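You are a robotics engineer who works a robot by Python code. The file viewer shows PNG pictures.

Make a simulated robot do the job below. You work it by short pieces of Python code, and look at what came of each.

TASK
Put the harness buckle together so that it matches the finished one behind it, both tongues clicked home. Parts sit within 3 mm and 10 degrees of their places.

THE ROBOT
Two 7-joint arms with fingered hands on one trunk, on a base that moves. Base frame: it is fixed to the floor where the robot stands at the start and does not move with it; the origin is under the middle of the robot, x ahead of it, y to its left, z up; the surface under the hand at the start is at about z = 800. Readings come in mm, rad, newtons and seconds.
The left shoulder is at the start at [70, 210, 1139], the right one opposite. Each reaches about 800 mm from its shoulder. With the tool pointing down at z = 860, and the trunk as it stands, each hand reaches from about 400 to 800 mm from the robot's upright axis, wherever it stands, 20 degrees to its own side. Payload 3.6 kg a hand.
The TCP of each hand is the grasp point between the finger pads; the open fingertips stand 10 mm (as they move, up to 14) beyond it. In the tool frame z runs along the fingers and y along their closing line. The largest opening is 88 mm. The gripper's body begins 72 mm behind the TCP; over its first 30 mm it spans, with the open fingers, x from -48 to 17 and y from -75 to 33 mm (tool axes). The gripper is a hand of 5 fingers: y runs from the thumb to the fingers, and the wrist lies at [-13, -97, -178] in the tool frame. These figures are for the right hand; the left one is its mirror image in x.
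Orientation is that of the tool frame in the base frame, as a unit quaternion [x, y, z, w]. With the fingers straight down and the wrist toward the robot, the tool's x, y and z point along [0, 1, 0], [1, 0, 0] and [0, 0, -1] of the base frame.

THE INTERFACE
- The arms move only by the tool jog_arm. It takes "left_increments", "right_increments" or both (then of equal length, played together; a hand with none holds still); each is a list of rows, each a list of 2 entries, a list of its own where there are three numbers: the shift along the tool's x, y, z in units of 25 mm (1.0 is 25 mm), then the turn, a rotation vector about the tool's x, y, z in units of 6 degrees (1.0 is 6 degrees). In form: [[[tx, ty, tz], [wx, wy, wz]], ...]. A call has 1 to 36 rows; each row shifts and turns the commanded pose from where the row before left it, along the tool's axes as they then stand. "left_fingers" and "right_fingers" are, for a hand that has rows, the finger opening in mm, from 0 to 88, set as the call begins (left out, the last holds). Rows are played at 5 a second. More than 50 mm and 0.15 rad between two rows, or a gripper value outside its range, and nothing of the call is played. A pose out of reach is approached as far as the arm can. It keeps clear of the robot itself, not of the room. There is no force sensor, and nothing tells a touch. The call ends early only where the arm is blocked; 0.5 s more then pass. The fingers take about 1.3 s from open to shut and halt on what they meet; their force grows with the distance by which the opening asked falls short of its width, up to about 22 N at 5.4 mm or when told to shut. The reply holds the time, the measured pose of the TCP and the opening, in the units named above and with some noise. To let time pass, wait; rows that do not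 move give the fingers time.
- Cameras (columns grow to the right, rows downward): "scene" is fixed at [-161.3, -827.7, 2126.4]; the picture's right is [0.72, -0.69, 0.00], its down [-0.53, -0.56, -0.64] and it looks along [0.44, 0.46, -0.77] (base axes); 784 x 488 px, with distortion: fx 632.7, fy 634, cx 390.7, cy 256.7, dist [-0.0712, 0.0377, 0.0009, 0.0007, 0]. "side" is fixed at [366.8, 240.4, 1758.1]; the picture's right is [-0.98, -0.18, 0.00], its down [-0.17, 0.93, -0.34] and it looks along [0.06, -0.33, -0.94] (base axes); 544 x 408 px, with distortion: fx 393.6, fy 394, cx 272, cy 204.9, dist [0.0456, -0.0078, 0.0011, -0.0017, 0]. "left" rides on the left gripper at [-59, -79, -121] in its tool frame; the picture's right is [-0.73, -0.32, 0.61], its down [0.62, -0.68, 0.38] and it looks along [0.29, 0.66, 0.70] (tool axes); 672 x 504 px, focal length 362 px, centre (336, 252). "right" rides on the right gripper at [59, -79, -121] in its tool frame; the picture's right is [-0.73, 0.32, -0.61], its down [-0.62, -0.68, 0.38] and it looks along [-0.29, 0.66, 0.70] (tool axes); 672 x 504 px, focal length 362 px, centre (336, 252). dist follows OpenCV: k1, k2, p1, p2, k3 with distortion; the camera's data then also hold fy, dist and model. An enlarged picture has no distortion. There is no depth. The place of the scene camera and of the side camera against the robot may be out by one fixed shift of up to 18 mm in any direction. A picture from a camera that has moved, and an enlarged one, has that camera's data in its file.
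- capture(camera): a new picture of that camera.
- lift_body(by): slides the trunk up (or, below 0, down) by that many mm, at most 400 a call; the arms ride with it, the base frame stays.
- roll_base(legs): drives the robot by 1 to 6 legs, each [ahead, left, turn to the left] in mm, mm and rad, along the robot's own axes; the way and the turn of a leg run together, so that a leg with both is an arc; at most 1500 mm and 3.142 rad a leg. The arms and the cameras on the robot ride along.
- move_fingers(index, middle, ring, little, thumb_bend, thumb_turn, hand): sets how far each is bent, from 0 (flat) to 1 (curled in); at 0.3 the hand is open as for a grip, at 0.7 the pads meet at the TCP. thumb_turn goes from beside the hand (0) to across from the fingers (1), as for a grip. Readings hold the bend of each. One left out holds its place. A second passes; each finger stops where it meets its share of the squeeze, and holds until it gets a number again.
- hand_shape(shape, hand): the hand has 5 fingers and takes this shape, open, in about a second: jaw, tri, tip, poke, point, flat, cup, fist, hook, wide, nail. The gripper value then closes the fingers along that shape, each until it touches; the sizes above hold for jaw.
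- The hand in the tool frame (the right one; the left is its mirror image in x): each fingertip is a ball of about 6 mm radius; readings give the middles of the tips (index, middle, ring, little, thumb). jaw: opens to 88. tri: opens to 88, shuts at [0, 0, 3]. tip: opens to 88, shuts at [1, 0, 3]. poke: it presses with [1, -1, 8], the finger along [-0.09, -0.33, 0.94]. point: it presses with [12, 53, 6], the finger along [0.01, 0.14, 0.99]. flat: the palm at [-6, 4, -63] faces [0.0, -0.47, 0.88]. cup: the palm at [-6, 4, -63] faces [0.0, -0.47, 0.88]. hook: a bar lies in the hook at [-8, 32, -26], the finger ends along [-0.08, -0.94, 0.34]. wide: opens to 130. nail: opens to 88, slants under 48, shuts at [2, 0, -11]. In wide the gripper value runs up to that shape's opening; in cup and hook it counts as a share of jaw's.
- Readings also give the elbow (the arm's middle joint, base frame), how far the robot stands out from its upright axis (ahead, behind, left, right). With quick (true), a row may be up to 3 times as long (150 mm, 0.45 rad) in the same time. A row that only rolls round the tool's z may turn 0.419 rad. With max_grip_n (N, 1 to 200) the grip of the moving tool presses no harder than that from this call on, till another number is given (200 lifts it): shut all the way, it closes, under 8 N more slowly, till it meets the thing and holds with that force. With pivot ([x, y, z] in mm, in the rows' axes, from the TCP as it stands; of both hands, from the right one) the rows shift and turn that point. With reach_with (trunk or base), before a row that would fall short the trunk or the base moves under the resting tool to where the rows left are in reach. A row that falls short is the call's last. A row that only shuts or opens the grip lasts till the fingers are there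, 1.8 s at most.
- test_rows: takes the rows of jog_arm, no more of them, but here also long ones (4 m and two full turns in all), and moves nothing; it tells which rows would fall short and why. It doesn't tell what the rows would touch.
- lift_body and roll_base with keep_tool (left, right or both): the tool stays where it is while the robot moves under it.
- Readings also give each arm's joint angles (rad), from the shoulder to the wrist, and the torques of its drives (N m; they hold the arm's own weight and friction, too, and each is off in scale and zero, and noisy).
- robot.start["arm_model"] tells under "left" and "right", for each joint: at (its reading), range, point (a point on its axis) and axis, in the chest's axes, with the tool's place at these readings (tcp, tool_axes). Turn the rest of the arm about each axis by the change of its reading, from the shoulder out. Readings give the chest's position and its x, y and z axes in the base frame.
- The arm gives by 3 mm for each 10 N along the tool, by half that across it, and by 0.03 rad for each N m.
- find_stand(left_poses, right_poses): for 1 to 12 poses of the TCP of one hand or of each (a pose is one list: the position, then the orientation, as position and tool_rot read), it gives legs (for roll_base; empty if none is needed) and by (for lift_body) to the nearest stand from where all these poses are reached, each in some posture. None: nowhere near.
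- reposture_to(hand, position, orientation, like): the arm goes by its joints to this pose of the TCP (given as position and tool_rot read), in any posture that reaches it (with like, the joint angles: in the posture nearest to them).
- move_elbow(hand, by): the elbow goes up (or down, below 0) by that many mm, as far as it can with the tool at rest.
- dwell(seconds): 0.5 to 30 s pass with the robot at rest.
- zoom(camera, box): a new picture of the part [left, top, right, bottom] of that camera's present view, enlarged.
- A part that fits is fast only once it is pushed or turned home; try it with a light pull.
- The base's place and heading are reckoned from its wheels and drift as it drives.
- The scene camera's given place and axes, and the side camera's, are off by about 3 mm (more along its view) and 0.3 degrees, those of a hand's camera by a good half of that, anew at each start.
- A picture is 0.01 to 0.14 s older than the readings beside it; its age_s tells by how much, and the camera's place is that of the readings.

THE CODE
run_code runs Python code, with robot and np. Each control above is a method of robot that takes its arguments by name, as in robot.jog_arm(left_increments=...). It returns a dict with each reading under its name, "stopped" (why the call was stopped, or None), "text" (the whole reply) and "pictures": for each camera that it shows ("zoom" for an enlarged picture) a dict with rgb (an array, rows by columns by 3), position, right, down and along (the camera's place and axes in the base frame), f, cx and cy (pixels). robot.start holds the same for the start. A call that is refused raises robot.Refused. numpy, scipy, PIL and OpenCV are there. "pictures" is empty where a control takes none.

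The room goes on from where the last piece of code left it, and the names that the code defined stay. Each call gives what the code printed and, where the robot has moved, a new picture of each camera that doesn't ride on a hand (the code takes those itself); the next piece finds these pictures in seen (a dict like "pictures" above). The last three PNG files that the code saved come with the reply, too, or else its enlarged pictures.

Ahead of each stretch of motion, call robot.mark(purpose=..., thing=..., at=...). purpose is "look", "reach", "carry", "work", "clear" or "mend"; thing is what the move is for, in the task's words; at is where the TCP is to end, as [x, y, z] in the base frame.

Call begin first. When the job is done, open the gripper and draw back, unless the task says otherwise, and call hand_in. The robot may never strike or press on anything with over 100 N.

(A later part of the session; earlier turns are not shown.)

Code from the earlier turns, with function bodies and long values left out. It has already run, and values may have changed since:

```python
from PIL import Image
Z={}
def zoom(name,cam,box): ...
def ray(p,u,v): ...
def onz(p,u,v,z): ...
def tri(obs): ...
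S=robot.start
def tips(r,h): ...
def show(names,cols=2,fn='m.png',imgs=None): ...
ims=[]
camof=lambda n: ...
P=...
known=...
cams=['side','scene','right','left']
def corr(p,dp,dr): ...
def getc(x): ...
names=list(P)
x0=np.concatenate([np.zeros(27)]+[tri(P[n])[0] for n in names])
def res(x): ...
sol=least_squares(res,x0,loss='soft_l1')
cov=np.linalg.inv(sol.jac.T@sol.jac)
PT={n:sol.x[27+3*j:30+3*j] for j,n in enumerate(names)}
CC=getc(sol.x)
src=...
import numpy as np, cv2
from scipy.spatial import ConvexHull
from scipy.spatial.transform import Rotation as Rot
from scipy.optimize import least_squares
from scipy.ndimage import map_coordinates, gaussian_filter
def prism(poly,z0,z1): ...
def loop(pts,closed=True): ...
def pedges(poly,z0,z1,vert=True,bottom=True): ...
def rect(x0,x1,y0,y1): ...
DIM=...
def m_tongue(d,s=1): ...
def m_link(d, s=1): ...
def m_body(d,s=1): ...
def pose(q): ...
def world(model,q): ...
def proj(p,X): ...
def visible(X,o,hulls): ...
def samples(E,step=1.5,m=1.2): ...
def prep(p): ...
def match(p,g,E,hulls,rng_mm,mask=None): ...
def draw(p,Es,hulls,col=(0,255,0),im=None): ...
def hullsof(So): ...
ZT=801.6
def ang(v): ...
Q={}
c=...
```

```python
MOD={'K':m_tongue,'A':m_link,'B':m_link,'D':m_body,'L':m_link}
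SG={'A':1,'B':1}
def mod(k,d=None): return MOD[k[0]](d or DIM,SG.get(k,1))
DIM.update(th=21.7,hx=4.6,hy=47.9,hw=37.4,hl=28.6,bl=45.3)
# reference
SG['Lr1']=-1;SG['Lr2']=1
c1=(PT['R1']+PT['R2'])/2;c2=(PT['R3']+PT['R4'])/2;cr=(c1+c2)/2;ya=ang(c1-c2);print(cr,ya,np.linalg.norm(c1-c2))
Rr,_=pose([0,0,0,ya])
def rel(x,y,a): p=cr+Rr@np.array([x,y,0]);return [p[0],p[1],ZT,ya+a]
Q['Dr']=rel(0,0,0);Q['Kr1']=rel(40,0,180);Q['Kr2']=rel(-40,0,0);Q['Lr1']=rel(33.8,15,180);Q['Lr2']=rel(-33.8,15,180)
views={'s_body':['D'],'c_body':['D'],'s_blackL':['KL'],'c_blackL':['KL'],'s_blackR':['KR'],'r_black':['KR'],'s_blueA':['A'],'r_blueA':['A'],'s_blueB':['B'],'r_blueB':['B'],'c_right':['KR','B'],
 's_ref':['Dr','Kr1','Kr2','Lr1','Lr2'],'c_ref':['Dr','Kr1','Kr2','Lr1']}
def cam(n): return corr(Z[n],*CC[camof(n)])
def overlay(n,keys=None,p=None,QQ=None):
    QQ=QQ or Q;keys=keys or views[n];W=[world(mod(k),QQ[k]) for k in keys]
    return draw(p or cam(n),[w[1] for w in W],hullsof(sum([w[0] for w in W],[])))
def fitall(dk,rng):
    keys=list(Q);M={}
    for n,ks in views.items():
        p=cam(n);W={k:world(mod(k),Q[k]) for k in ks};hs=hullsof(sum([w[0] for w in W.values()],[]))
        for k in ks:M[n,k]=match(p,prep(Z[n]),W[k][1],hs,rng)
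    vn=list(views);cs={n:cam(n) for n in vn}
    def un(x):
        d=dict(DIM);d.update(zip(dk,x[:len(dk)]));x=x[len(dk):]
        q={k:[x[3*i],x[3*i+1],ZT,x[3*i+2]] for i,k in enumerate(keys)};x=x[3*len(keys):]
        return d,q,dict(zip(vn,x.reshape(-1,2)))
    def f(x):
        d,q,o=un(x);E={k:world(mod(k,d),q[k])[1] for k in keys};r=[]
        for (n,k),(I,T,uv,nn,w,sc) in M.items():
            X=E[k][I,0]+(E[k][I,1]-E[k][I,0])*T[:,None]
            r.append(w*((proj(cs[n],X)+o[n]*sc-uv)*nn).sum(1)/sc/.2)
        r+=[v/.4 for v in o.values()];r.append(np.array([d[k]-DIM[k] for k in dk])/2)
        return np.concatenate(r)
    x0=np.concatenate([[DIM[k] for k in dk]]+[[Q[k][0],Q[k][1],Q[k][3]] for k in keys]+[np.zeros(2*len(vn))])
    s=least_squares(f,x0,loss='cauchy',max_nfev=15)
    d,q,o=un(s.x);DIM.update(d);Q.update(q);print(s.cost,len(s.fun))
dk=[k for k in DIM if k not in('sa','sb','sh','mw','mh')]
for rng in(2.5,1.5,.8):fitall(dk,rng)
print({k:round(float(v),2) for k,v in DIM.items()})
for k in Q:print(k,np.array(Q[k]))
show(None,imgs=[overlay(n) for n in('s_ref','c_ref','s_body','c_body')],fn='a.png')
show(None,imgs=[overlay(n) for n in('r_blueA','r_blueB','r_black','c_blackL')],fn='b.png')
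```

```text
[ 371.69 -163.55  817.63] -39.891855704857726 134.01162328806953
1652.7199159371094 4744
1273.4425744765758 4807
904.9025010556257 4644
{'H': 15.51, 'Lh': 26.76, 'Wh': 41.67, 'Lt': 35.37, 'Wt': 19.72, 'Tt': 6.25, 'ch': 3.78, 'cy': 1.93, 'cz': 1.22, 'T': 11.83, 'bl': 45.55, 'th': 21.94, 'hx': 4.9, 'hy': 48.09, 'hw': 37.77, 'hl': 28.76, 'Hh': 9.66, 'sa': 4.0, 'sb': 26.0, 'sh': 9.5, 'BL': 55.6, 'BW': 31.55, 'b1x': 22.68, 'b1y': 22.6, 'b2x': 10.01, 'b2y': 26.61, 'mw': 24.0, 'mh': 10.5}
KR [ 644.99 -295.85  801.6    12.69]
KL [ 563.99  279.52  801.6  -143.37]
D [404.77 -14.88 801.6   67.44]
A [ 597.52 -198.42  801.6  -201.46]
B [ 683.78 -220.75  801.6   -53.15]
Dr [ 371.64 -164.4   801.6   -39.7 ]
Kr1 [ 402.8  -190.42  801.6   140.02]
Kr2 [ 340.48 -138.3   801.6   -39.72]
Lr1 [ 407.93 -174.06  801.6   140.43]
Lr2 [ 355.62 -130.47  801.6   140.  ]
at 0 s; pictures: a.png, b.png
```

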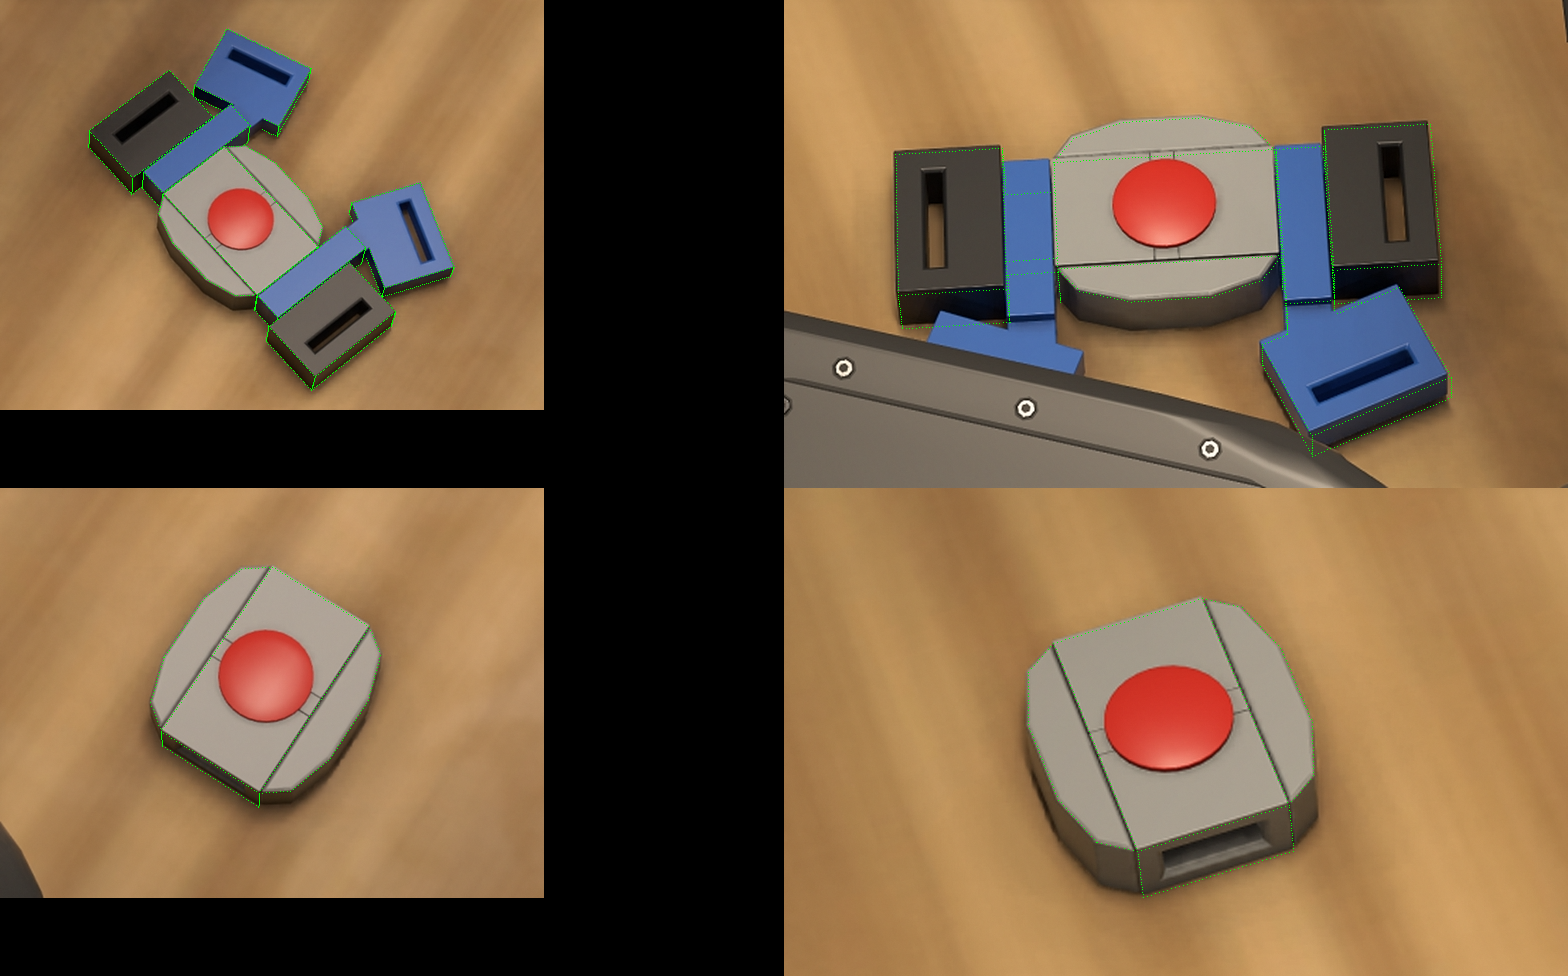

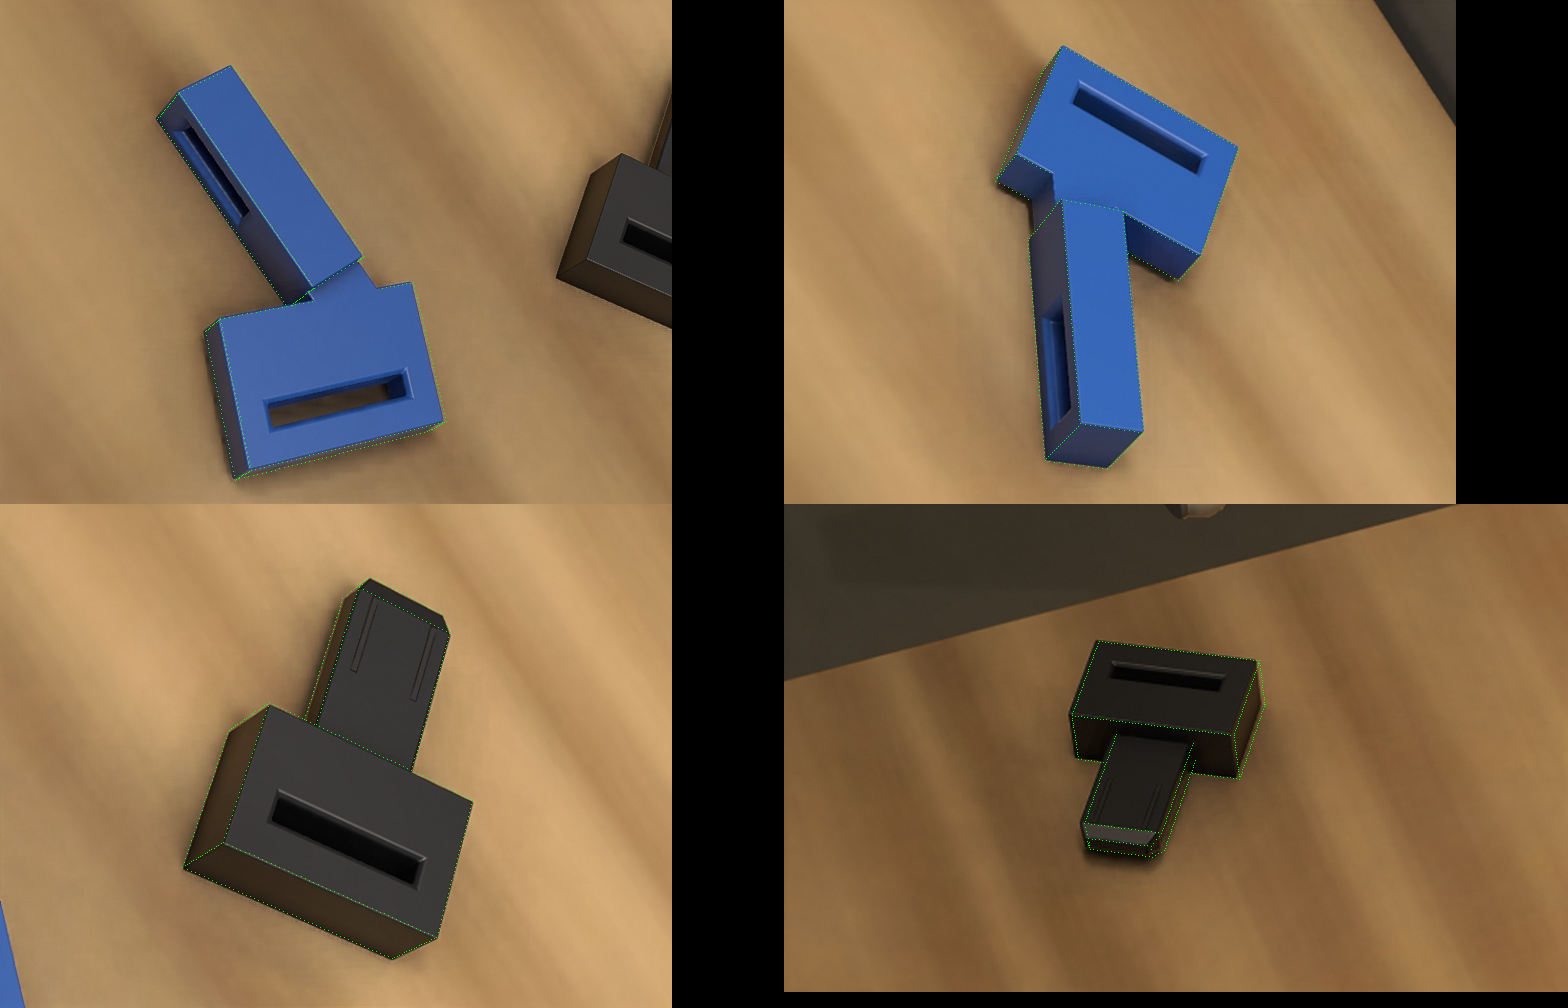

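```python
AM=S['arm_model']
def fk(h,q,full=False):
    m=AM[h];R=np.eye(3);t=np.zeros(3);pts=[];axs=[]
    for i in range(7):
        a=np.array(m['axis'][i]);p=np.array(m['point'][i])
        pts.append(R@p+t);axs.append(R@a)
        Ri=Rot.from_rotvec(a/np.linalg.norm(a)*(q[i]-m['at'][i])).as_matrix()
        t=t+R@(p-Ri@p);R=R@Ri
    P_=R@np.array(m['tcp'])+t;RR=R@np.array(m['tool_axes']).T
    return (P_,RR,np.array(pts),np.array(axs)) if full else (P_,RR)
CH=np.array(S['chest position']);CR=np.array(S['chest axes']).T
def ik(h,p,R,q0,dz=0,it=150):
    m=AM[h];lo,hi=np.array(m['range']).T
    pc=CR.T@(np.array(p)-CH-[0,0,dz]);Rc=CR.T@R;q=np.array(q0,float)
    for _ in range(it):
        P_,RR,pts,axs=fk(h,q,True)
        e=np.r_[(pc-P_)/200,Rot.from_matrix(Rc@RR.T).as_rotvec()]
        if np.linalg.norm(e)<1e-3:break
        J=np.vstack([np.cross(axs,P_-pts).T/200,axs.T]);w=np.ones(7)
        for _2 in range(3):
            Jw=J*w;dq=w*(Jw.T@np.linalg.solve(Jw@Jw.T+1e-3*np.eye(6),e))
            bad=((q>=hi-1e-6)&(dq>0))|((q<=lo+1e-6)&(dq<0))
            if not bad.any():break
            w[bad]=0
        q=np.clip(q+dq*min(1,.3/np.abs(dq).max()),lo,hi)
    return q,np.linalg.norm(e),CR@pts[3]+CH+[0,0,dz]
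def Rdown(yaw,rx=0,ry=0):
    R=Rot.from_euler('z',yaw,degrees=True).as_matrix()@np.array([[0,1,0],[1,0,0],[0,0,-1.]])
    return R@Rot.from_euler('YX',[ry,rx],degrees=True).as_matrix()
ST=dict(S)
def cur(h): return np.array(ST[h+'_position'],float),Rot.from_quat(ST[h+'_tool_rot']).as_matrix()
def rows_from(p,R,poses):
    rows=[]
    for p2,R2 in poses:
        rows.append([list(map(float,R.T@(np.array(p2)-p)/25)),list(map(float,np.degrees(Rot.from_matrix(R.T@R2).as_rotvec())/6))]);p,R=np.array(p2,float),R2
    return rows
def test(**kw):
    a={h+'_increments':rows_from(*cur(h),v) for h,v in kw.items()}
    r=robot.test_rows(**a);return r['text']
for nm,h,p,y in [('A head','right',(565,-251,810),-43.5),('A head','right',(565,-251,810),136.5),('A bar','right',(590,-217,810),-21.5),('B bar','right',(699,-209,810),-53),('B head','right',(738,-192,810),105),('B head','right',(738,-192,810),-75),('B head len','right',(740,-198,810),15),
   ('placeR','right',(433,-74,810),45.5),('placeL','left',(463,0,810),-90.5),('placeL toward','left',(346,-30,810),-90.5),('KR','right',(632,-299,810),-77),('KR','right',(632,-299,810),103),('KL','left',(575,287,810),-53),('KL','left',(575,287,810),127),('insR','right',(375,-85,810),-22.5),('insL','left',(435,55,810),-22.5)]:
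    o=[]
    for dz in(0,-100):
        q,e,el=ik(h,p,Rdown(y),AM[h]['at'],dz);o.append((round(e,3),q,el.round()))
    print(nm,h,y,*o[0],'|',*o[1])
print(test(right=[((565,-251,900),Rdown(-43.5)),((565,-251,810),Rdown(-43.5))]))
ps=corr(S['pictures']['side'],*CC['side'])
for uv in[(380,160),(222,406),(201,60),(318,325),(330,240)]:print(onz(ps,*uv,ZT),onz(ps,*uv,250))
```

```text
A head right -43.5 0.0 [ 1.37  0.76 -1.77  1.67 -2.41  1.4  -1.26] [ 304. -401. 1085.] | 0.001 [ 1.8   0.76 -2.04  1.78 -2.12  1.39 -1.25] [ 305. -403. 1081.]
A head right 136.5 0.578 [ 1.44  0.45 -2.57  0.57 -2.86 -1.41 -2.67] [ 346. -328. 1077.] | 0.661 [ 1.7   0.53 -2.57  0.82 -2.86 -1.41 -2.54] [ 342. -351. 1050.]
A bar right -21.5 0.0 [ 1.16  0.75 -1.47  1.63 -2.53  1.26 -1.72] [ 293. -398. 1043.] | 0.0 [ 1.35  0.8  -1.44  1.74 -2.35  1.41 -1.78] [ 298. -410.  992.]
B bar right -53 0.0 [ 1.31  0.19 -1.57  0.63 -2.35  1.27 -1.57] [ 365. -238. 1059.] | 0.001 [ 1.57  0.28 -1.78  0.85 -2.09  1.39 -1.54] [ 371. -267. 1031.]
B head right 105 0.519 [ 1.5   0.26 -2.57  0.44 -2.86 -1.16 -2.17] [ 363. -248. 1056.] | 0.484 [ 1.5   0.18 -2.57  0.11 -2.86 -1.41 -2.02] [ 369. -277. 1030.]
B head right -75 0.286 [ 1.33 -0.14 -1.84  0.03 -2.02  1.31 -1.47] [ 367. -181. 1069.] | 0.18 [ 1.49 -0.15 -2.08  0.03 -1.7   1.4  -1.57] [ 374. -178. 1023.]
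B head len right 15 0.112 [ 1.32  0.35 -1.6   0.62 -1.74  0.64 -3.  ] [ 362. -284. 1081.] | 0.026 [ 1.53  0.4  -1.72  0.74 -1.57  0.78 -3.  ] [ 362. -302. 1023.]
placeR right 45.5 0.0 [ 1.08  0.85 -1.54  2.11 -2.39  0.9  -2.5 ] [ 268. -421. 1034.] | 0.0 [ 1.26  0.88 -1.41  2.23 -2.13  1.08 -2.53] [ 277. -428.  976.]
placeL left -90.5 0.001 [ 1.32  0.54 -1.71  1.64  1.7  -0.76 -0.62] [ 337.  342. 1066.] | 0.0 [ 1.44  0.58 -1.56  1.76  1.74 -0.95 -0.5 ] [ 338.  354. 1002.]
placeL toward left -90.5 0.001 [ 1.35  0.55 -1.85  2.06  1.2  -0.67  0.01] [ 336.  347. 1071.] | 0.0 [ 1.47  0.59 -1.65  2.18  1.42 -0.86  0.02] [ 337.  358. 1010.]
KR right -77 0.0 [ 1.5   0.45 -2.03  1.02 -1.98  1.39 -1.06] [ 355. -319. 1107.] | 0.0 [ 1.82  0.45 -2.27  1.16 -1.71  1.41 -1.09] [ 350. -323. 1093.]
KR right 103 0.297 [ 1.35  0.4  -2.57  0.21 -2.86 -1.41 -2.25] [ 345. -315. 1052.] | 0.378 [ 1.6   0.49 -2.57  0.46 -2.86 -1.41 -2.17] [ 347. -341. 1023.]
KL left -53 0.0 [ 1.25  0.96 -1.57  1.32  1.93 -0.76 -0.82] [ 258.  445. 1076.] | 0.001 [ 1.41  1.03 -1.5   1.44  1.88 -0.95 -0.66] [ 248.  459. 1012.]
KL left 127 0.084 [ 1.69  0.27 -2.57  0.97  2.01 -1.41  2.71] [ 369.  276. 1151.] | 0.185 [ 1.97  0.37 -2.57  1.25  2.01 -1.41  2.76] [ 346.  306. 1131.]
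insR right -22.5 0.0 [ 1.8   0.2  -2.39  2.29 -2.31  1.41 -0.46] [ 369. -253. 1189.] | 0.0 [ 2.08  0.31 -2.23  2.42 -2.03  1.4  -0.6 ] [ 338. -281. 1170.]
insL left -22.5 0.0 [ 1.27  0.69 -1.78  2.15  0.51 -1.14  1.33] [ 309.  385. 1058.] | 0.001 [ 1.47  0.73 -1.66  2.27  0.8  -1.27  1.27] [ 315.  393. 1012.]
every row is in reach
right fingertips at the last pose, as now bent (base frame): [[603.0, -281.0, 809.0], [594.0, -291.0, 808.0], [585.0, -302.0, 811.0], [574.0, -310.0, 827.0], [528.0, -216.0, 810.0]]
[ 162.11 -263.67  801.6 ] [  45.02 -559.79  250.  ]
[447.17 388.95 801.6 ] [495.27 471.04 250.  ]
[ 711.26 -494.66  801.6 ] [ 912.42 -924.65  250.  ]
[265.77 184.73 801.6 ] [208.75 148.47 250.  ]
[264.94 -21.11 801.6 ] [ 207.45 -176.66  250.  ]
at 0 s; pictures: scene, side
```

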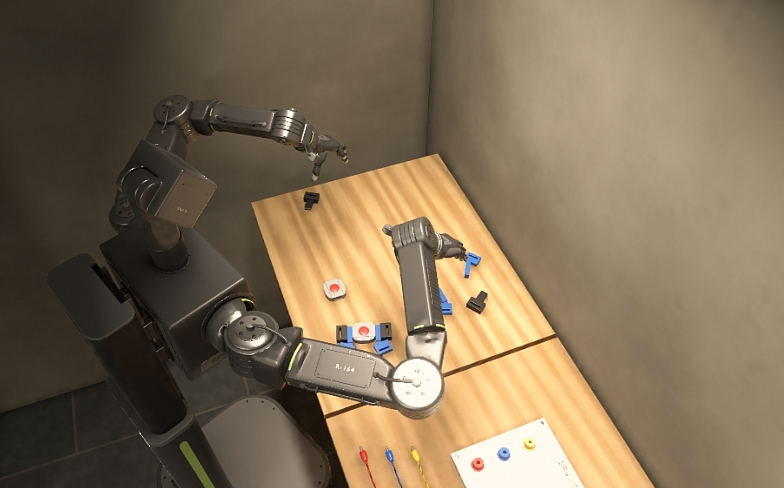

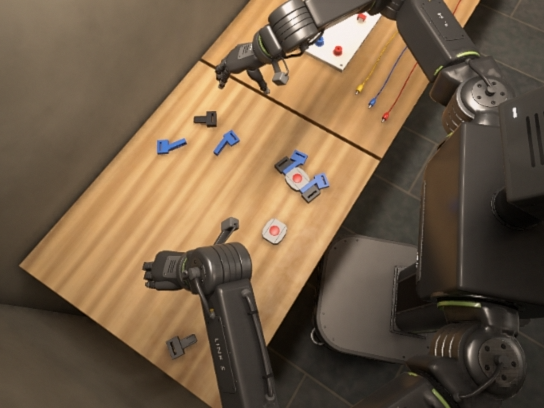

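```python
def T(p,R):M=np.eye(4);M[:3,:3]=R;M[:3,3]=p;return M
def Tq(q):R,t=pose(q);return T(t,R)
def pr_(M):return M[:3,3].copy(),M[:3,:3].copy()
inv=np.linalg.inv
th=np.radians(DIM['th']);U=np.array([np.sin(th),np.cos(th),0]);V=np.array([np.cos(th),-np.sin(th),0]);EZ=np.array([0,0,1.])
HC=np.array([DIM['hx'],DIM['hy'],DIM['H']/2])+U*DIM['hl']/2
G_bar=T([0,18,DIM['H']/2+4],np.array([[0,1,0],[1,0,0],[0,0,-1.]]).T)
G_lh=T(HC-EZ*7,np.array([U,-V,EZ]).T)
qB=ik('right',*pr_(Tq(Q['B'])@G_bar),AM['right']['at'])[0]
qA=ik('right',(565,-251,810),Rdown(-43.5),AM['right']['at'])[0]
qP=ik('left',(463,0,810),Rdown(-90.5),AM['left']['at'])[0]
qL0=np.array(AM['left']['at'])
rng=np.random.default_rng(0)
def margin(h,q):
    lo,hi=np.array(AM[h]['range']).T;return np.minimum(q-lo,hi-q)
import time
def evalho(x):
    p=x[:3];RR=Rdown(x[3],x[4],x[5])
    TL=T(p,RR)@inv(G_bar)@G_lh
    qr,er,elr=ik('right',p,RR,qB,it=40)
    best=None
    for s7 in(-1.5,1.5):
        q0=qP.copy();q0[6]+=s7
        ql,el,ell=ik('left',*pr_(TL),q0,it=40)
        c=20*el+np.linalg.norm(ql-qL0)+np.linalg.norm(ql-qP)+5*np.maximum(0,.25-margin('left',ql)).sum()
        if best is None or c<best[0]:best=(c,ql,el,ell)
    c,ql,el,ell=best
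    c+=20*er+np.linalg.norm(qr-qB)+np.linalg.norm(qr-qA)+5*np.maximum(0,.25-margin('right',qr)).sum()
    wl=TL[:3,:3]@[13,-97,-178]+TL[:3,3];wr=RR@[-13,-97,-178]+p
    c+=max(0,920-min(wl[2],ell[2],elr[2],wr[2]))/20
    return c,qr,ql,er,el,wl,wr,TL
t0=time.time();out=[]
for yaw in(-30,0,30,60,90):
  for rx in(-60,-30,0,30,60):
    for ry in(-120,-90,-60,-30,0,30,60,90):
        x=np.array([500,-30,1030,yaw,rx,ry]);out.append((evalho(x),x))
out.sort(key=lambda a:a[0][0]);print(time.time()-t0)
for o,x in out[:10]:
    print(round(o[0],2),x,o[1],o[2],round(o[3],3),round(o[4],3),o[5].round(),o[6].round(),Rdown(*x[3:])[:,2])
```

```text
18.648418426513672
9.31 [ 500  -30 1030   90  -60 -120] [ 1.77  0.79 -2.18  1.72  0.43  0.88 -1.1 ] [ 1.    0.66 -1.13  1.58  2.34 -0.61  0.12] 0.0 0.0 [ 513.  186. 1015.] [ 489. -233. 1039.] [0.43 0.87 0.25]
9.93 [ 500  -30 1030   90  -30 -120] [ 0.74  0.89 -1.07  2.02  0.1   0.28 -1.08] [ 1.29  0.4  -1.26  1.07  2.37 -1.27 -0.02] 0.0 0.0 [ 606.  156. 1069.] [ 402. -203.  988.] [0.75 0.5  0.43]
10.37 [ 500  -30 1030   90  -60  -90] [ 1.91  0.7  -2.39  1.7   0.67  1.01 -0.73] [ 1.06  0.71 -1.26  1.62  2.4  -0.66  0.6 ] 0.001 0.0 [ 503.  186. 1011.] [ 495. -233. 1043.] [ 0.5   0.87 -0.  ]
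10.59 [ 500  -30 1030   60  -60 -120] [ 1.14  1.   -1.42  2.15 -0.85  0.02  0.01] [ 1.18  0.28 -1.15  0.87  2.51 -1.39 -0.21] 0.0 0.0 [ 619.  151. 1015.] [ 389. -200. 1039.] [0.81 0.53 0.25]
10.6 [ 500  -30 1030   90  -60  -60] [ 1.87  0.72 -2.31  1.67  0.68  1.02 -0.19] [ 1.12  0.74 -1.35  1.67  2.51 -0.72  1.04] 0.0 0.0 [ 493.  186. 1012.] [ 502. -233. 1044.] [ 0.43  0.87 -0.25]
10.93 [ 500  -30 1030   90  -60  -30] [ 1.49  0.83 -1.77  1.64 -2.86 -0.88 -2.52] [ 1.17  0.77 -1.42  1.72  2.66 -0.79  1.45] 0.0 0.0 [ 485.  186. 1017.] [ 509. -233. 1041.] [ 0.25  0.87 -0.43]
11.05 [ 500  -30 1030  -30   60   90] [ 0.81  0.7  -0.84  1.62 -0.74  0.8  -2.89] [ 1.18  0.75 -1.32  1.7   0.04  0.77  0.09] 0.0 0.001 [ 497.  186. 1049.] [ 505. -233. 1017.] [-0.5   0.87 -0.  ]
11.05 [ 500  -30 1030   30    0   90] [ 0.81  0.7  -0.84  1.62 -0.74  0.8  -2.89] [ 1.18  0.75 -1.32  1.7   0.04  0.77  0.09] 0.0 0.001 [ 497.  186. 1049.] [ 505. -233. 1017.] [-0.5   0.87 -0.  ]
11.05 [ 500  -30 1030    0   30   90] [ 0.81  0.7  -0.84  1.62 -0.74  0.8  -2.89] [ 1.18  0.75 -1.32  1.7   0.04  0.77  0.09] 0.0 0.001 [ 497.  186. 1049.] [ 505. -233. 1017.] [-0.5   0.87 -0.  ]
11.05 [ 500  -30 1030   90  -60   90] [ 0.81  0.7  -0.84  1.62 -0.74  0.8  -2.89] [ 1.18  0.75 -1.32  1.7   0.04  0.77  0.09] 0.0 0.001 [ 497.  186. 1049.] [ 505. -233. 1017.] [-0.5   0.87 -0.  ]
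at 0 s; pictures: none, as the robot has not moved
```

```python
AX=np.array([0,.605,.796]);AX/=np.linalg.norm(AX)
def Rhand(az,el,roll):
    # hand axis at azimuth/elevation; roll 0 = palm down
    R=Rdown(az,0,0);a=R@AX
    e0=np.degrees(np.arcsin(a[2]));side=np.array([np.sin(np.radians(az)),-np.cos(np.radians(az)),0])
    R=Rot.from_rotvec(side*np.radians(el-e0)).as_matrix()@R
    return R@Rot.from_rotvec(AX*np.radians(roll)).as_matrix()
def hpar(R):
    a=R@AX;az=ang(a);el=np.degrees(np.arcsin(a[2]))
    return np.array([az,el,np.degrees(Rot.from_matrix(Rhand(az,el,0).T@R).as_rotvec()@AX)])
def hpath(p0,h0,p1,h1,n):
    return [(np.array(p0)+(np.array(p1)-p0)*t,Rhand(*(np.array(h0)+(np.array(h1)-h0)*t))) for t in np.linspace(0,1,n+1)[1:]]
def follow(h,q,poses,dz=0):
    L=0;E=0;qs=[]
    for p,R in poses:
        q2,e,el=ik(h,p,R,q,dz,it=25);L+=np.linalg.norm(q2-q);E=max(E,e);q=q2;qs.append(q)
    return q,L,E,np.array(qs),el
pB,RB=pr_(Tq(Q['B'])@G_bar);print(pB,hpar(RB),Rhand(90,0,90))
out=[];t0=time.time()
for az in(50,70,90):
 for el in(-10,10,30):
  for roll in(120,150,180,210):
    p=np.array([520,-60,1030]);RR=Rhand(az,el,roll)
    qr,Lr,Er,qs,elr=follow('right',qB,hpath(pB+[0,0,30],hpar(RB),p,[az,el,roll],10))
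    pl,RL=pr_(T(p,RR)@inv(G_bar)@G_lh)
    ql,Ll,El,qs2,ell=follow('left',qL0,hpath(cur('left')[0],hpar(cur('left')[1]),pl,hpar(RL),6))
    ql2,Ll2,El2,_,_=follow('left',ql,hpath(pl,hpar(RL),[463,0,810],hpar(Rdown(-90.5)),6))
    out.append((2*Lr+Ll+Ll2+30*(Er+El+El2),az,el,roll,hpar(RL),qr,ql,round(Er,3),round(El,3),round(El2,3),elr.round(),(RR@[-13,-97,-178]+p).round()))
out.sort(key=lambda a:a[0]);print(time.time()-t0)
for o in out[:14]:print(round(o[0],1),*o[1:])
```

```text
[ 698.19 -209.95  813.35] [-53.15 -52.76  -0.  ] [[ 0.    0.8  -0.61]
 [ 0.    0.61  0.8 ]
 [ 1.   -0.   -0.  ]]
5.218674659729004
14.3 90 -10 180 [-76.81   7.74 -19.59] [ 1.09  0.87 -1.21  1.62 -0.52  0.89 -1.44] [ 1.55  0.55 -1.92  1.44  0.81  0.66  1.08] 0.001 0.001 0.0 [ 266. -428. 1046.] [ 507. -263. 1035.]
14.6 70 -10 120 [-101.22   20.16   40.16] [ 1.96  0.79 -2.44  1.81 -2.16 -0.57 -0.44] [ 1.6   0.41 -2.04  1.21  0.77  1.25  0.27] 0.0 0.001 0.001 [ 288. -416. 1205.] [ 470. -257. 1039.]
14.7 90 -10 150 [-77.28  14.51   9.74] [ 1.1   0.83 -1.21  1.53 -0.52  0.93 -1.98] [ 1.25  0.63 -1.45  1.55  0.4   0.55  0.79] 0.001 0.001 0.001 [ 276. -417. 1045.] [ 524. -263. 1032.]
15.0 90 -10 210 [-79.72   1.6  -48.59] [ 1.08  0.91 -1.2   1.7  -0.54  0.85 -0.88] [ 1.72  0.4  -2.28  1.35  1.03  0.84  1.53] 0.001 0.001 0.0 [ 259. -435. 1049.] [ 493. -261. 1045.]
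15.2 70 -10 150 [-97.28  14.51   9.74] [ 1.95  0.82 -2.44  1.87 -2.12 -0.54 -0.  ] [ 1.68  0.3  -2.22  1.08  0.9   1.26  0.77] 0.001 0.001 0.001 [ 285. -421. 1201.] [ 454. -252. 1032.]
15.8 90 -10 120 [-81.22  20.16  40.16] [ 1.12  0.78 -1.2   1.46 -0.53  0.97 -2.49] [ 1.01  0.61 -1.13  1.63  0.05  0.57  0.49] 0.001 0.001 0.001 [ 286. -407. 1046.] [ 540. -262. 1039.]
16.2 70 -10 210 [-99.72   1.6  -48.59] [ 0.99  1.01 -1.17  2.   -0.91  0.35 -0.47] [ 1.14  0.19 -1.02  0.79  2.55 -1.27 -0.73] 0.001 0.001 0.0 [ 230. -456. 1046.] [ 426. -240. 1045.]
16.6 70 -10 180 [-96.81   7.74 -19.59] [ 1.95  0.85 -2.42  1.94 -2.07 -0.5   0.45] [ 1.08  0.23 -0.9   0.93  2.54 -1.18 -1.17] 0.001 0.001 0.0 [ 279. -427. 1200.] [ 438. -246. 1035.]
17.0 90 10 120 [-81.76   0.38  43.15] [ 1.58  0.66 -2.17  1.35 -2.45 -1.16 -0.23] [ 1.91  0.56 -2.17  1.69  0.99  0.61 -0.01] 0.021 0.001 0.0 [ 326. -378. 1125.] [ 540. -253.  969.]
18.0 90 10 150 [-77.64  -5.02  14.08] [ 1.6   0.67 -2.22  1.43 -2.41 -1.15  0.23] [ 1.18  0.57 -1.12  1.6   2.21 -0.54 -1.18] 0.032 0.001 0.0 [ 323. -384. 1129.] [ 524. -252.  963.]
18.4 90 10 180 [-76.65 -11.74 -15.02] [ 1.65  0.7  -2.28  1.52 -2.37 -1.13  0.69] [ 1.23  0.55 -1.19  1.5   2.17 -0.6  -0.65] 0.043 0.0 0.0 [ 318. -391. 1140.] [ 507. -252.  965.]
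20.1 90 10 210 [-79.19 -18.07 -44.91] [ 1.7   0.73 -2.31  1.6  -2.35 -1.1   1.19] [ 1.23  0.53 -1.21  1.43  2.13 -0.72 -0.15] 0.054 0.0 0.0 [ 311. -400. 1151.] [ 493. -254.  976.]
20.4 50 -10 120 [-121.22   20.16   40.16] [ 0.89  1.   -1.1   2.08 -2.36  0.26 -0.61] [ 1.14  0.23 -1.01  0.93  2.86 -1.41 -2.21] 0.012 0.139 0.035 [ 222. -455. 1031.] [ 405. -228. 1039.]
20.7 50 -10 150 [-117.28   14.51    9.74] [ 0.57  0.86 -0.73  2.13 -2.21  0.44 -0.41] [ 1.23  0.17 -1.12  0.77  2.86 -1.41 -1.75] 0.03 0.132 0.02 [ 202. -431.  970.] [ 393. -218. 1032.]
at 0 s; pictures: none, as the robot has not moved
```

```python
def tr(az,el,roll,p=(520,-60,1030)):
    p=np.array(p,float);RR=Rhand(az,el,roll)
    pl,RL=pr_(T(p,RR)@inv(G_bar)@G_lh)
    r=[(pB+[0,0,50],RB),(pB,RB),(pB+[0,0,40],RB)]+hpath(pB+[0,0,40],hpar(RB),p,[az,el,roll],8)
    l=[cur('left')]*3+hpath(cur('left')[0],hpar(cur('left')[1]),pl-RL[:,2]*60,hpar(RL),8)
    for d in(40,20,0):r.append(r[-1]);l.append((pl-RL[:,2]*d,RL))
    return test(right=r,left=l)
for a in[(90,-10,180),(90,0,165),(85,5,150),(80,10,180),(90,10,180)]:
    print(a,tr(*a))
```

```text
(90, -10, 180) every row is in reach
left fingertips at the last pose, as now bent (base frame): [[576.0, -68.0, 1068.0], [590.0, -67.0, 1064.0], [603.0, -62.0, 1061.0], [614.0, -44.0, 1062.0], [544.0, -24.0, 985.0]]
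right fingertips at the last pose, as now bent (base frame): [[524.0, -35.0, 988.0], [510.0, -34.0, 988.0], [496.0, -37.0, 986.0], [483.0, -52.0, 981.0], [518.0, -82.0, 1076.0]]
(90, 0, 165) every row is in reach
left fingertips at the last pose, as now bent (base frame): [[566.0, -74.0, 1079.0], [579.0, -72.0, 1079.0], [593.0, -66.0, 1080.0], [602.0, -50.0, 1087.0], [553.0, -17.0, 999.0]]
right fingertips at the last pose, as now bent (base frame): [[533.0, -28.0, 996.0], [520.0, -27.0, 992.0], [507.0, -29.0, 987.0], [496.0, -43.0, 976.0], [508.0, -89.0, 1070.0]]
(85, 5, 150) every row is in reach
left fingertips at the last pose, as now bent (base frame): [[549.0, -82.0, 1088.0], [563.0, -81.0, 1091.0], [576.0, -77.0, 1096.0], [585.0, -62.0, 1107.0], [564.0, -19.0, 1013.0]]
right fingertips at the last pose, as now bent (base frame): [[545.0, -28.0, 1004.0], [533.0, -25.0, 997.0], [521.0, -25.0, 988.0], [513.0, -37.0, 973.0], [495.0, -90.0, 1063.0]]
(80, 10, 180) right hand would fall short: row 7, 8, 9 (row 7: joint 5 at its end (1 is at the shoulder); short by 34.0 mm and 0.384 rad; another posture of the arm reaches the last pose; with reach_with the robot looks for a place from which the rows are in reach)
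left fingertips at the last pose, as now bent (base frame): [[572.0, -89.0, 1063.0], [585.0, -89.0, 1059.0], [599.0, -86.0, 1058.0], [613.0, -72.0, 1065.0], [552.0, -15.0, 1000.0]]
right fingertips at the last pose, as now bent (base frame): [[530.0, -24.0, 999.0], [516.0, -20.0, 999.0], [502.0, -19.0, 997.0], [487.0, -29.0, 987.0], [512.0, -95.0, 1066.0]]
(90, 10, 180) right hand would fall short: row 7 (row 7: joint 5 at its end (1 is at the shoulder); short by 36.0 mm and 0.401 rad; another posture of the arm reaches the last pose; with reach_with the robot looks for a place from which the rows are in reach)
left fingertips at the last pose, as now bent (base frame): [[577.0, -80.0, 1063.0], [590.0, -77.0, 1059.0], [603.0, -71.0, 1058.0], [614.0, -56.0, 1065.0], [544.0, -10.0, 1000.0]]
right fingertips at the last pose, as now bent (base frame): [[524.0, -22.0, 999.0], [510.0, -21.0, 999.0], [496.0, -23.0, 997.0], [483.0, -35.0, 987.0], [518.0, -96.0, 1066.0]]
at 0 s; pictures: scene, side
```

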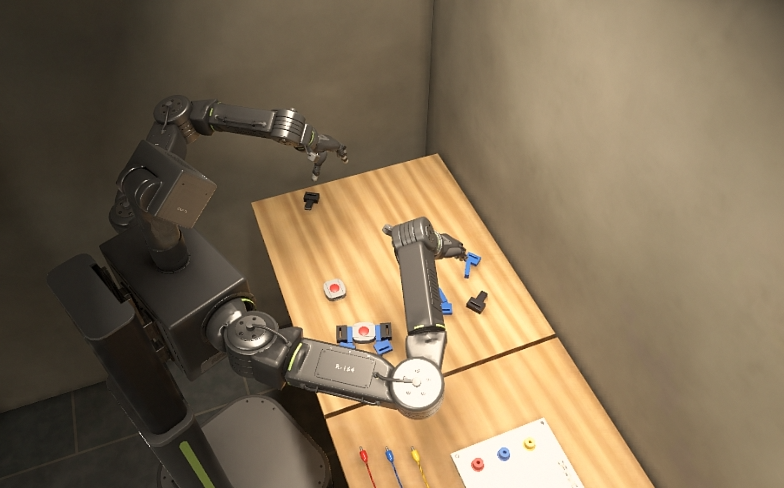

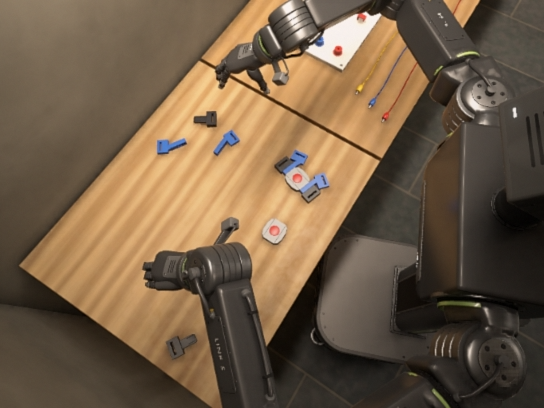

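```python
from scipy.spatial.transform import Slerp
CMD={h:cur(h) for h in('left','right')}
LOG=[]
def upd(r):
    ST.update({k:v for k,v in r.items() if k!='pictures'});LOG.append({k:v for k,v in r.items() if k!='pictures'});return r
def status(hs=('left','right')):
    for h in hs:
        p,R=cur(h);pc,Rc=CMD[h]
        print(h,'pos',p,'err',p-pc,'rot err',np.degrees(Rot.from_matrix(R@Rc.T).as_rotvec()),'w',ST[h+'_gripper_width'],'\n   tips',ST[h+'_fingertips'],'\n   q',ST[h+'_joint angles'],'tau',ST[h+'_joint torques'])
    print('t',ST['time_s'],'stopped',ST['stopped'],'chest',ST['chest position'])
def bez(ctrl,t):
    c=np.array(ctrl,float)
    while len(c)>1:c=c[:-1]*(1-t)+c[1:]*t
    return c[0]
def curve(h,pts,hs,start=None):
    # Bezier in position and in (azimuth, elevation, roll) from the commanded pose
    p0,R0=start or CMD[h]
    hs=[hpar(x) if np.shape(x)==(3,3) else np.array(x,float) for x in hs]
    h0=hpar(R0)
    for i in(0,2):h0[i]+=360*np.round((hs[0][i]-h0[i])/360)
    P_=[p0]+[np.array(p,float) for p in pts];H_=[h0]+hs
    return lambda t:(bez(P_,t),Rhand(*bez(H_,t)))
def sample(f,vmax=42,wmax=.135,n=None,ease=True):
    ts=np.linspace(0,1,201);ps=[f(t) for t in ts]
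    d=[max(np.linalg.norm(b[0]-a[0])/vmax,Rot.from_matrix(a[1].T@b[1]).magnitude()/wmax)+1e-9 for a,b in zip(ps,ps[1:])]
    s=np.r_[0,np.cumsum(d)]
    def prof(n):
        w=np.ones(n)
        if ease and n>=4:w[0]=.55;w[-2]=.75;w[-1]=.4
        return w
    m=1
    while prof(m).sum()<s[-1]:m+=1
    if n:m=max(m,n)
    w=prof(m);return [f(t) for t in np.interp(np.cumsum(w)/w.sum()*s[-1],s,ts)]
def line(h,p,R=None,start=None,**k):
    p0,R0=start or CMD[h];R=R0 if R is None else R;sl=Slerp([0,1],Rot.from_matrix([R0,R]))
    return sample(lambda t:(p0+(np.array(p)-p0)*t,sl(min(1,max(0,t))).as_matrix()),**k)
def args(left=None,right=None):
    n=max(len(x) for x in(left,right) if x);a={}
    for h,x in(('left',left),('right',right)):
        if x:a[h+'_increments']=rows_from(*CMD[h],list(x)+[x[-1]]*(n-len(x)))
    return a
def dry(left=None,right=None):
    t=robot.test_rows(**args(left,right))['text'];print('dry:',max(len(x) for x in(left,right) if x),t.split('\n')[0] if t.startswith('every') else t);return t.startswith('every')
def go(left=None,right=None,**k):
    r=upd(robot.jog_arm(**args(left,right),**k))
    for h,x in(('left',left),('right',right)):
        if x:CMD[h]=(np.array(x[-1][0],float),x[-1][1])
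    if r['stopped']:print('STOPPED',r['text'])
    return r
def mark(pu,th,at):robot.mark(purpose=pu,thing=th,at=[round(float(v),1) for v in at])
hov=pB+[0,0,32]
path=sample(curve('right',[hov+[-20,-5,90],hov],[RB,RB]))
if dry(right=path):
    mark('reach','blue link (far one, to be turned over)',pB)
    r=upd(robot.hand_shape(shape='tri',hand='right'));print(r['right_fingertips'],r['right_bend'])
    r=go(right=path,right_fingers=34);print(r['text']);status(['right'])
    p=robot.capture(camera='right')['pictures']['right'];Z['r_h1']=p
    Image.fromarray(overlay('r_h1',['B','A','KR'])).save('a.png')
```

```text
dry: 10 every row is in reach
[[6.9, 49.2, 2.2], [-7.5, 49.8, 3.3], [-21.9, -7.1, -42.1], [-31.2, -8.8, -46.9], [0.7, -49.7, 0.9]] [0.31, 0.3, 0.92, 0.92, 0.3, 0.97]
time_s: 4.2
left_position: [547.4, 150.5, 1028.7]
left_tool_rot: [0.707, 0.707, 0.0, -0.001]
left_gripper_width: 87.7
left_shape: jaw
left_bend: [0.3, 0.3, 0.3, 0.3, 0.3, 0.97]
left_fingertips: [[-4.9, 48.8, 1.3], [9.1, 50.2, 2.4], [23.4, 50.5, 0.0], [36.4, 47.8, -15.5], [0.1, -49.6, 0.1]]
left_joint angles: [1.702, 0.81, -1.513, 1.937, 1.122, -1.407, 1.155]
left_joint torques: [12.85, -0.66, 5.8, -0.15, -0.5, 0.24, 0.05]
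left_elbow: [300.5, 410.0, 1171.4]
right_position: [697.5, -209.8, 847.5]
right_tool_rot: [0.949, 0.317, -0.001, 0.001]
right_gripper_width: 33.3
right_shape: tri
right_bend: [0.54, 0.55, 0.95, 0.96, 0.55, 1.0]
right_fingertips: [[7.0, 23.0, 3.0], [-6.5, 23.0, 3.9], [-21.2, -5.2, -46.0], [-30.3, -7.5, -51.6], [0.0, -22.8, 2.7]]
right_joint angles: [1.534, 0.239, -2.011, 0.819, -1.97, 1.23, -1.438]
right_joint torques: [15.72, 1.14, 3.2, -1.93, -0.64, 0.1, -0.01]
right_elbow: [371.9, -259.0, 1120.3]
right joints allow a turn about the tool's z of: [0.175, -1.222]
trunk travel left (down, up): [-675.0, 265.0]
robot x, y, heading: [-0.2, -1.3, 0.002]
stands out: [737.0, 267.0, 476.0, 333.0]
chest position: [3.8, -0.3, 1140.6]
chest axes: [[1.0, 0.0, -0.0036], [0.0, 1.0, -0.0004], [0.0036, 0.0004, 1.0]]
right pos [ 697.5 -209.8  847.5] err [-0.69  0.15  2.15] rot err [-0.14  0.07  0.09] w 33.3 
   tips [[7.0, 23.0, 3.0], [-6.5, 23.0, 3.9], [-21.2, -5.2, -46.0], [-30.3, -7.5, -51.6], [0.0, -22.8, 2.7]] 
   q [1.534, 0.239, -2.011, 0.819, -1.97, 1.23, -1.438] tau [15.72, 1.14, 3.2, -1.93, -0.64, 0.1, -0.01]
t 4.2 stopped None chest [3.8, -0.3, 1140.6]
at 4 s; pictures: scene, side, a.png
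```

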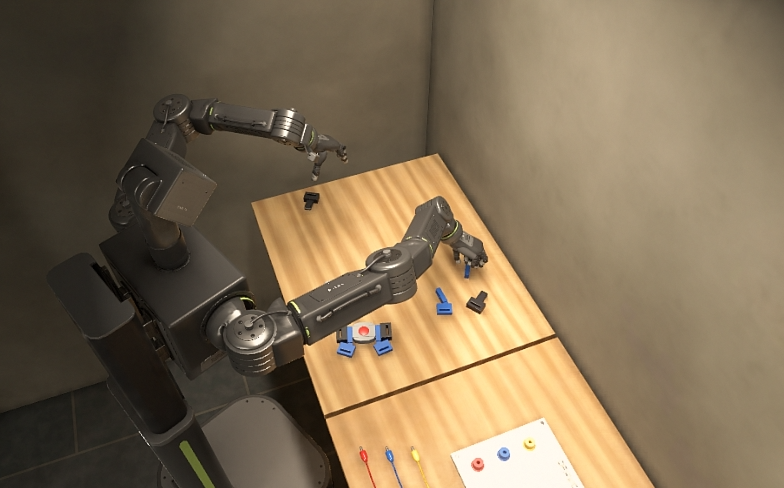

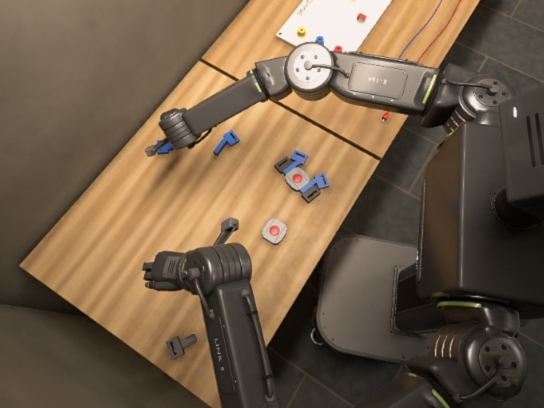

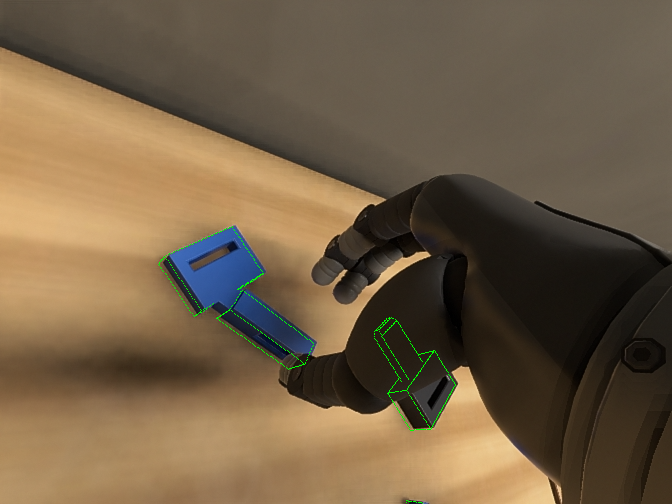

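```python
def avg(n=6,cam_='right'):
    rs=[robot.capture(camera=cam_) for _ in range(n)]
    return rs
rs=avg(6)
print(rs[0].keys())
print(np.array([r['pictures']['right']['position'] for r in rs]))
print(np.array([r['pictures']['right']['along'] for r in rs])*100)
def fitpose(obs,k,q0,free=(0,1,3),rngs=(2.5,1.2,.6),others={},prior=None,verbose=True):
    # obs: list of (picture, mask)
    q=np.array(list(q0)+[0,0][:6-len(q0)],float);free=list(free);m=mod(k)
    oh=hullsof(sum([world(mod(a),b)[0] for a,b in others.items()],[]))
    for rg in rngs:
        So,E=world(m,q);hs=hullsof(So)+oh
        M=[match(p,prep(p),E,hs,rg,mask) for p,mask in obs]
        def f(x):
            qq=q.copy();qq[free]=x;E=world(m,qq)[1];r=[]
            for (p,_),(I,T_,uv,nn,w,sc) in zip(obs,M):
                X=E[I,0]+(E[I,1]-E[I,0])*T_[:,None]
                r.append(w*((proj(p,X)-uv)*nn).sum(1)/sc/(rg/5))
            return np.concatenate(r)
        s=least_squares(f,q[free],loss='cauchy');q[free]=s.x
    if verbose:print(k,q,'n',len(s.fun),'med',round(float(np.median(np.abs(s.fun))*rg/5),3))
    return q
zoom('r_h1z','right',[140,195,400,390])
p=Z['r_h1z']
print(Q['B'])
q1=fitpose([(p,None)],'B',Q['B'],rngs=(4,2.5,1.2,.6))
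q2=fitpose([(p,None)],'B',q1,free=(0,1,2,3))
q3=fitpose([(p,None)],'B',q2,free=range(6))
im=overlay('r_h1z',['B'],p,{'B':q2})
for X in tips(ST,'right')[[0,1,4]]:
    u,v=proj(p,X)[0];cv2.circle(im,(int(round(u)),int(round(v))),int(6*p['f']/((X-p['position'])@p['along'])),(255,0,0),1)
Image.fromarray(im).resize((1344,1008),Image.LANCZOS).save('a.png')
```

```text
dict_keys(['stopped', 'text', 'taken', 'pictures'])
[[ 696.4 -110.4  967.9]
 [ 696.4 -110.4  967.9]
 [ 696.4 -110.4  967.9]
 [ 696.4 -110.4  967.9]
 [ 696.4 -110.4  967.9]
 [ 696.4 -110.4  967.9]]
[[ 16.4  -70.25 -69.25]
 [ 16.4  -70.25 -69.25]
 [ 16.4  -70.25 -69.25]
 [ 16.4  -70.25 -69.25]
 [ 16.4  -70.25 -69.25]
 [ 16.4  -70.25 -69.25]]
r_h1z 935.0 506.6 147.3 (504, 672, 3)
[np.float64(683.7837823513431), np.float64(-220.74780391826022), 801.6, np.float64(-53.148645146538755)]
B [ 684.98 -220.82  801.6   -53.12    0.      0.  ] n 238 med 0.061
B [ 685.19 -221.19  800.78  -53.12    0.      0.  ] n 239 med 0.039
B [ 685.22 -221.21  800.73  -53.07    0.09   -0.04] n 241 med 0.04
at 4 s; pictures: a.png
```

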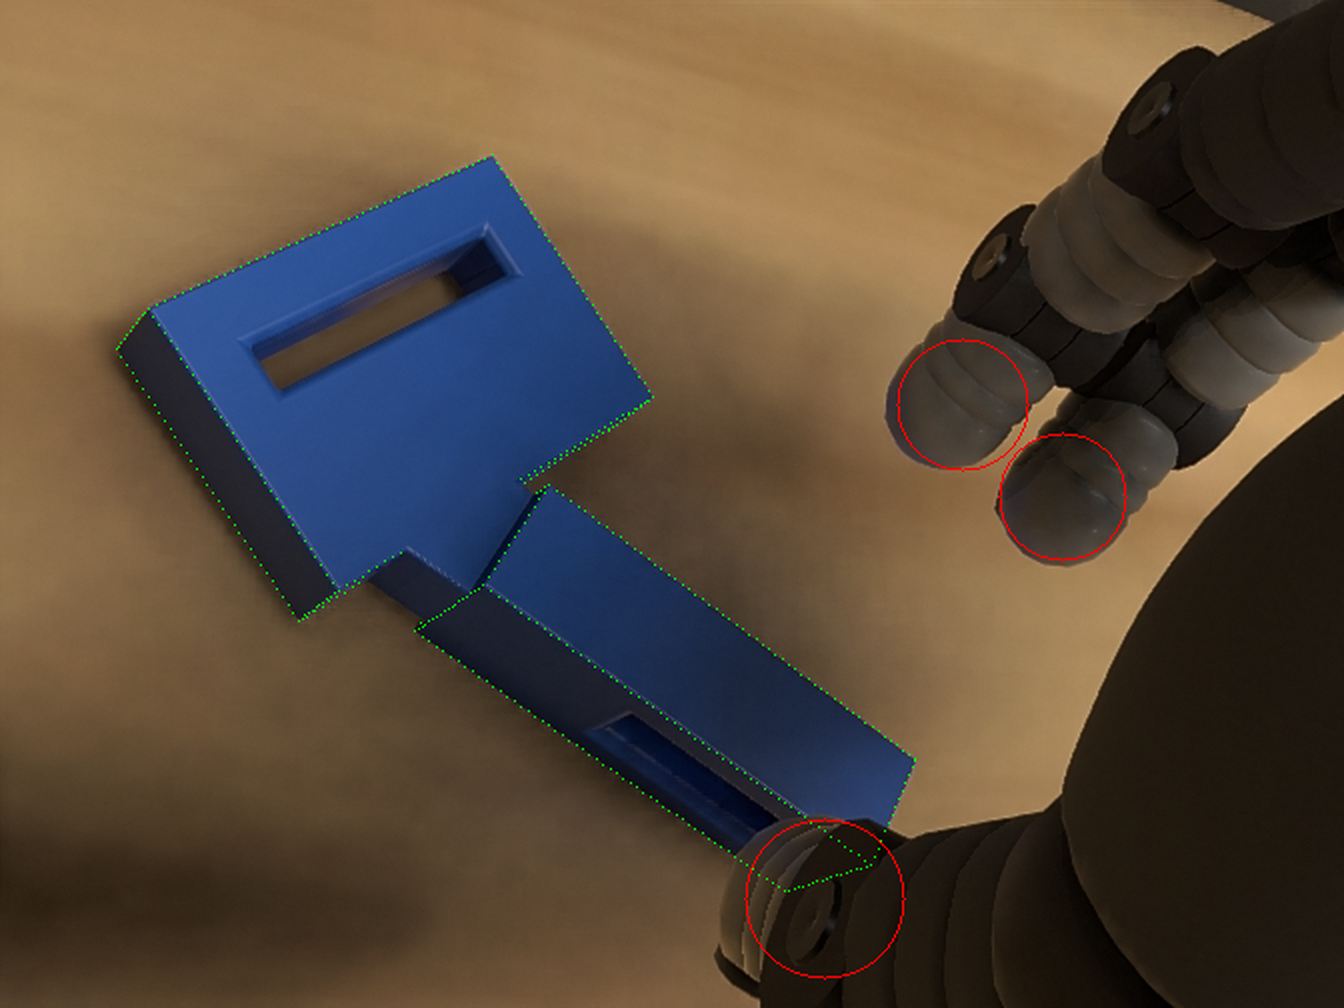

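```python
def camR(p):return np.array([p['right'],p['down'],p['along']]).T
MOUNT={}
def mount_from(r,p,h):
    R=Rot.from_quat(r[h+'_tool_rot']).as_matrix();return R.T@(p['position']-np.array(r[h+'_position'])),R.T@camR(p)
pl2=robot.capture(camera='left')['pictures']['left']
for h,ps in(('right',[(S,S['pictures']['right']),(ST,Z['r_h1'])]),('left',[(S,S['pictures']['left']),(ST,pl2)])):
    ms=[mount_from(r,p,h) for r,p in ps]
    for m in ms:print(h,m[0],Rot.from_matrix(m[1]).as_euler('xyz',degrees=True))
    MOUNT[h]=T([59 if h=='right' else -59,-79,-121],Rot.from_matrix([m[1] for m in ms]).mean().as_matrix())
print(pl2['position'],S['pictures']['left']['position'])
def tool_from_cam(p,h):return T(p['position'],Rot.from_matrix(camR(p)).as_matrix())@inv(MOUNT[h])
def intool(p,h):
    q=dict(p);M=MOUNT[h];q['position']=M[:3,3];q['right'],q['down'],q['along']=M[:3,:3].T;return q
pt=intool(Z['r_h1z'],'right')
print(proj(pt,np.array(ST['right_fingertips'])[[0,1,4]])*2,'seen (954,402),(1063,501)')
print(tool_from_cam(Z['r_h1z'],'right'))
for h in('left','right'):
    for r in(S,ST):
        P_,RR=fk(h,r[h+'_joint angles']);print(h,np.array(r['chest axes']).T@P_+r['chest position'],r[h+'_position'])
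```

```text
right [  60.1   -79.24 -120.28] [ 28.97  37.42 156.12]
right [  58.56  -79.95 -120.65] [ 29.    37.48 156.04]
left [ -58.03  -78.67 -119.27] [  28.85  -37.35 -156.07]
left [ -58.93  -76.57 -121.28] [  28.72  -37.3  -156.04]
[ 471.    91.4 1150. ] [ 469.6   90.1 1149.1]
[[ 959.58  414.31]
 [1061.03  506.04]
 [ 822.07  911.38]] seen (954,402),(1063,501)
[[   0.8     0.6    -0.    696.65]
 [   0.6    -0.8    -0.   -209.37]
 [  -0.      0.     -1.    847.2 ]
 [   0.      0.      0.      1.  ]]
left [ 543.87  149.9  1030.74] [548.1, 148.3, 1029.8]
left [ 545.63  150.05 1030.5 ] [547.4, 150.5, 1028.7]
right [ 513.64 -259.48 1033.94] [518.3, -260.0, 1031.6]
right [ 694.65 -210.14  847.72] [697.5, -209.8, 847.5]
at 4 s; pictures: none, as the robot has not moved
```

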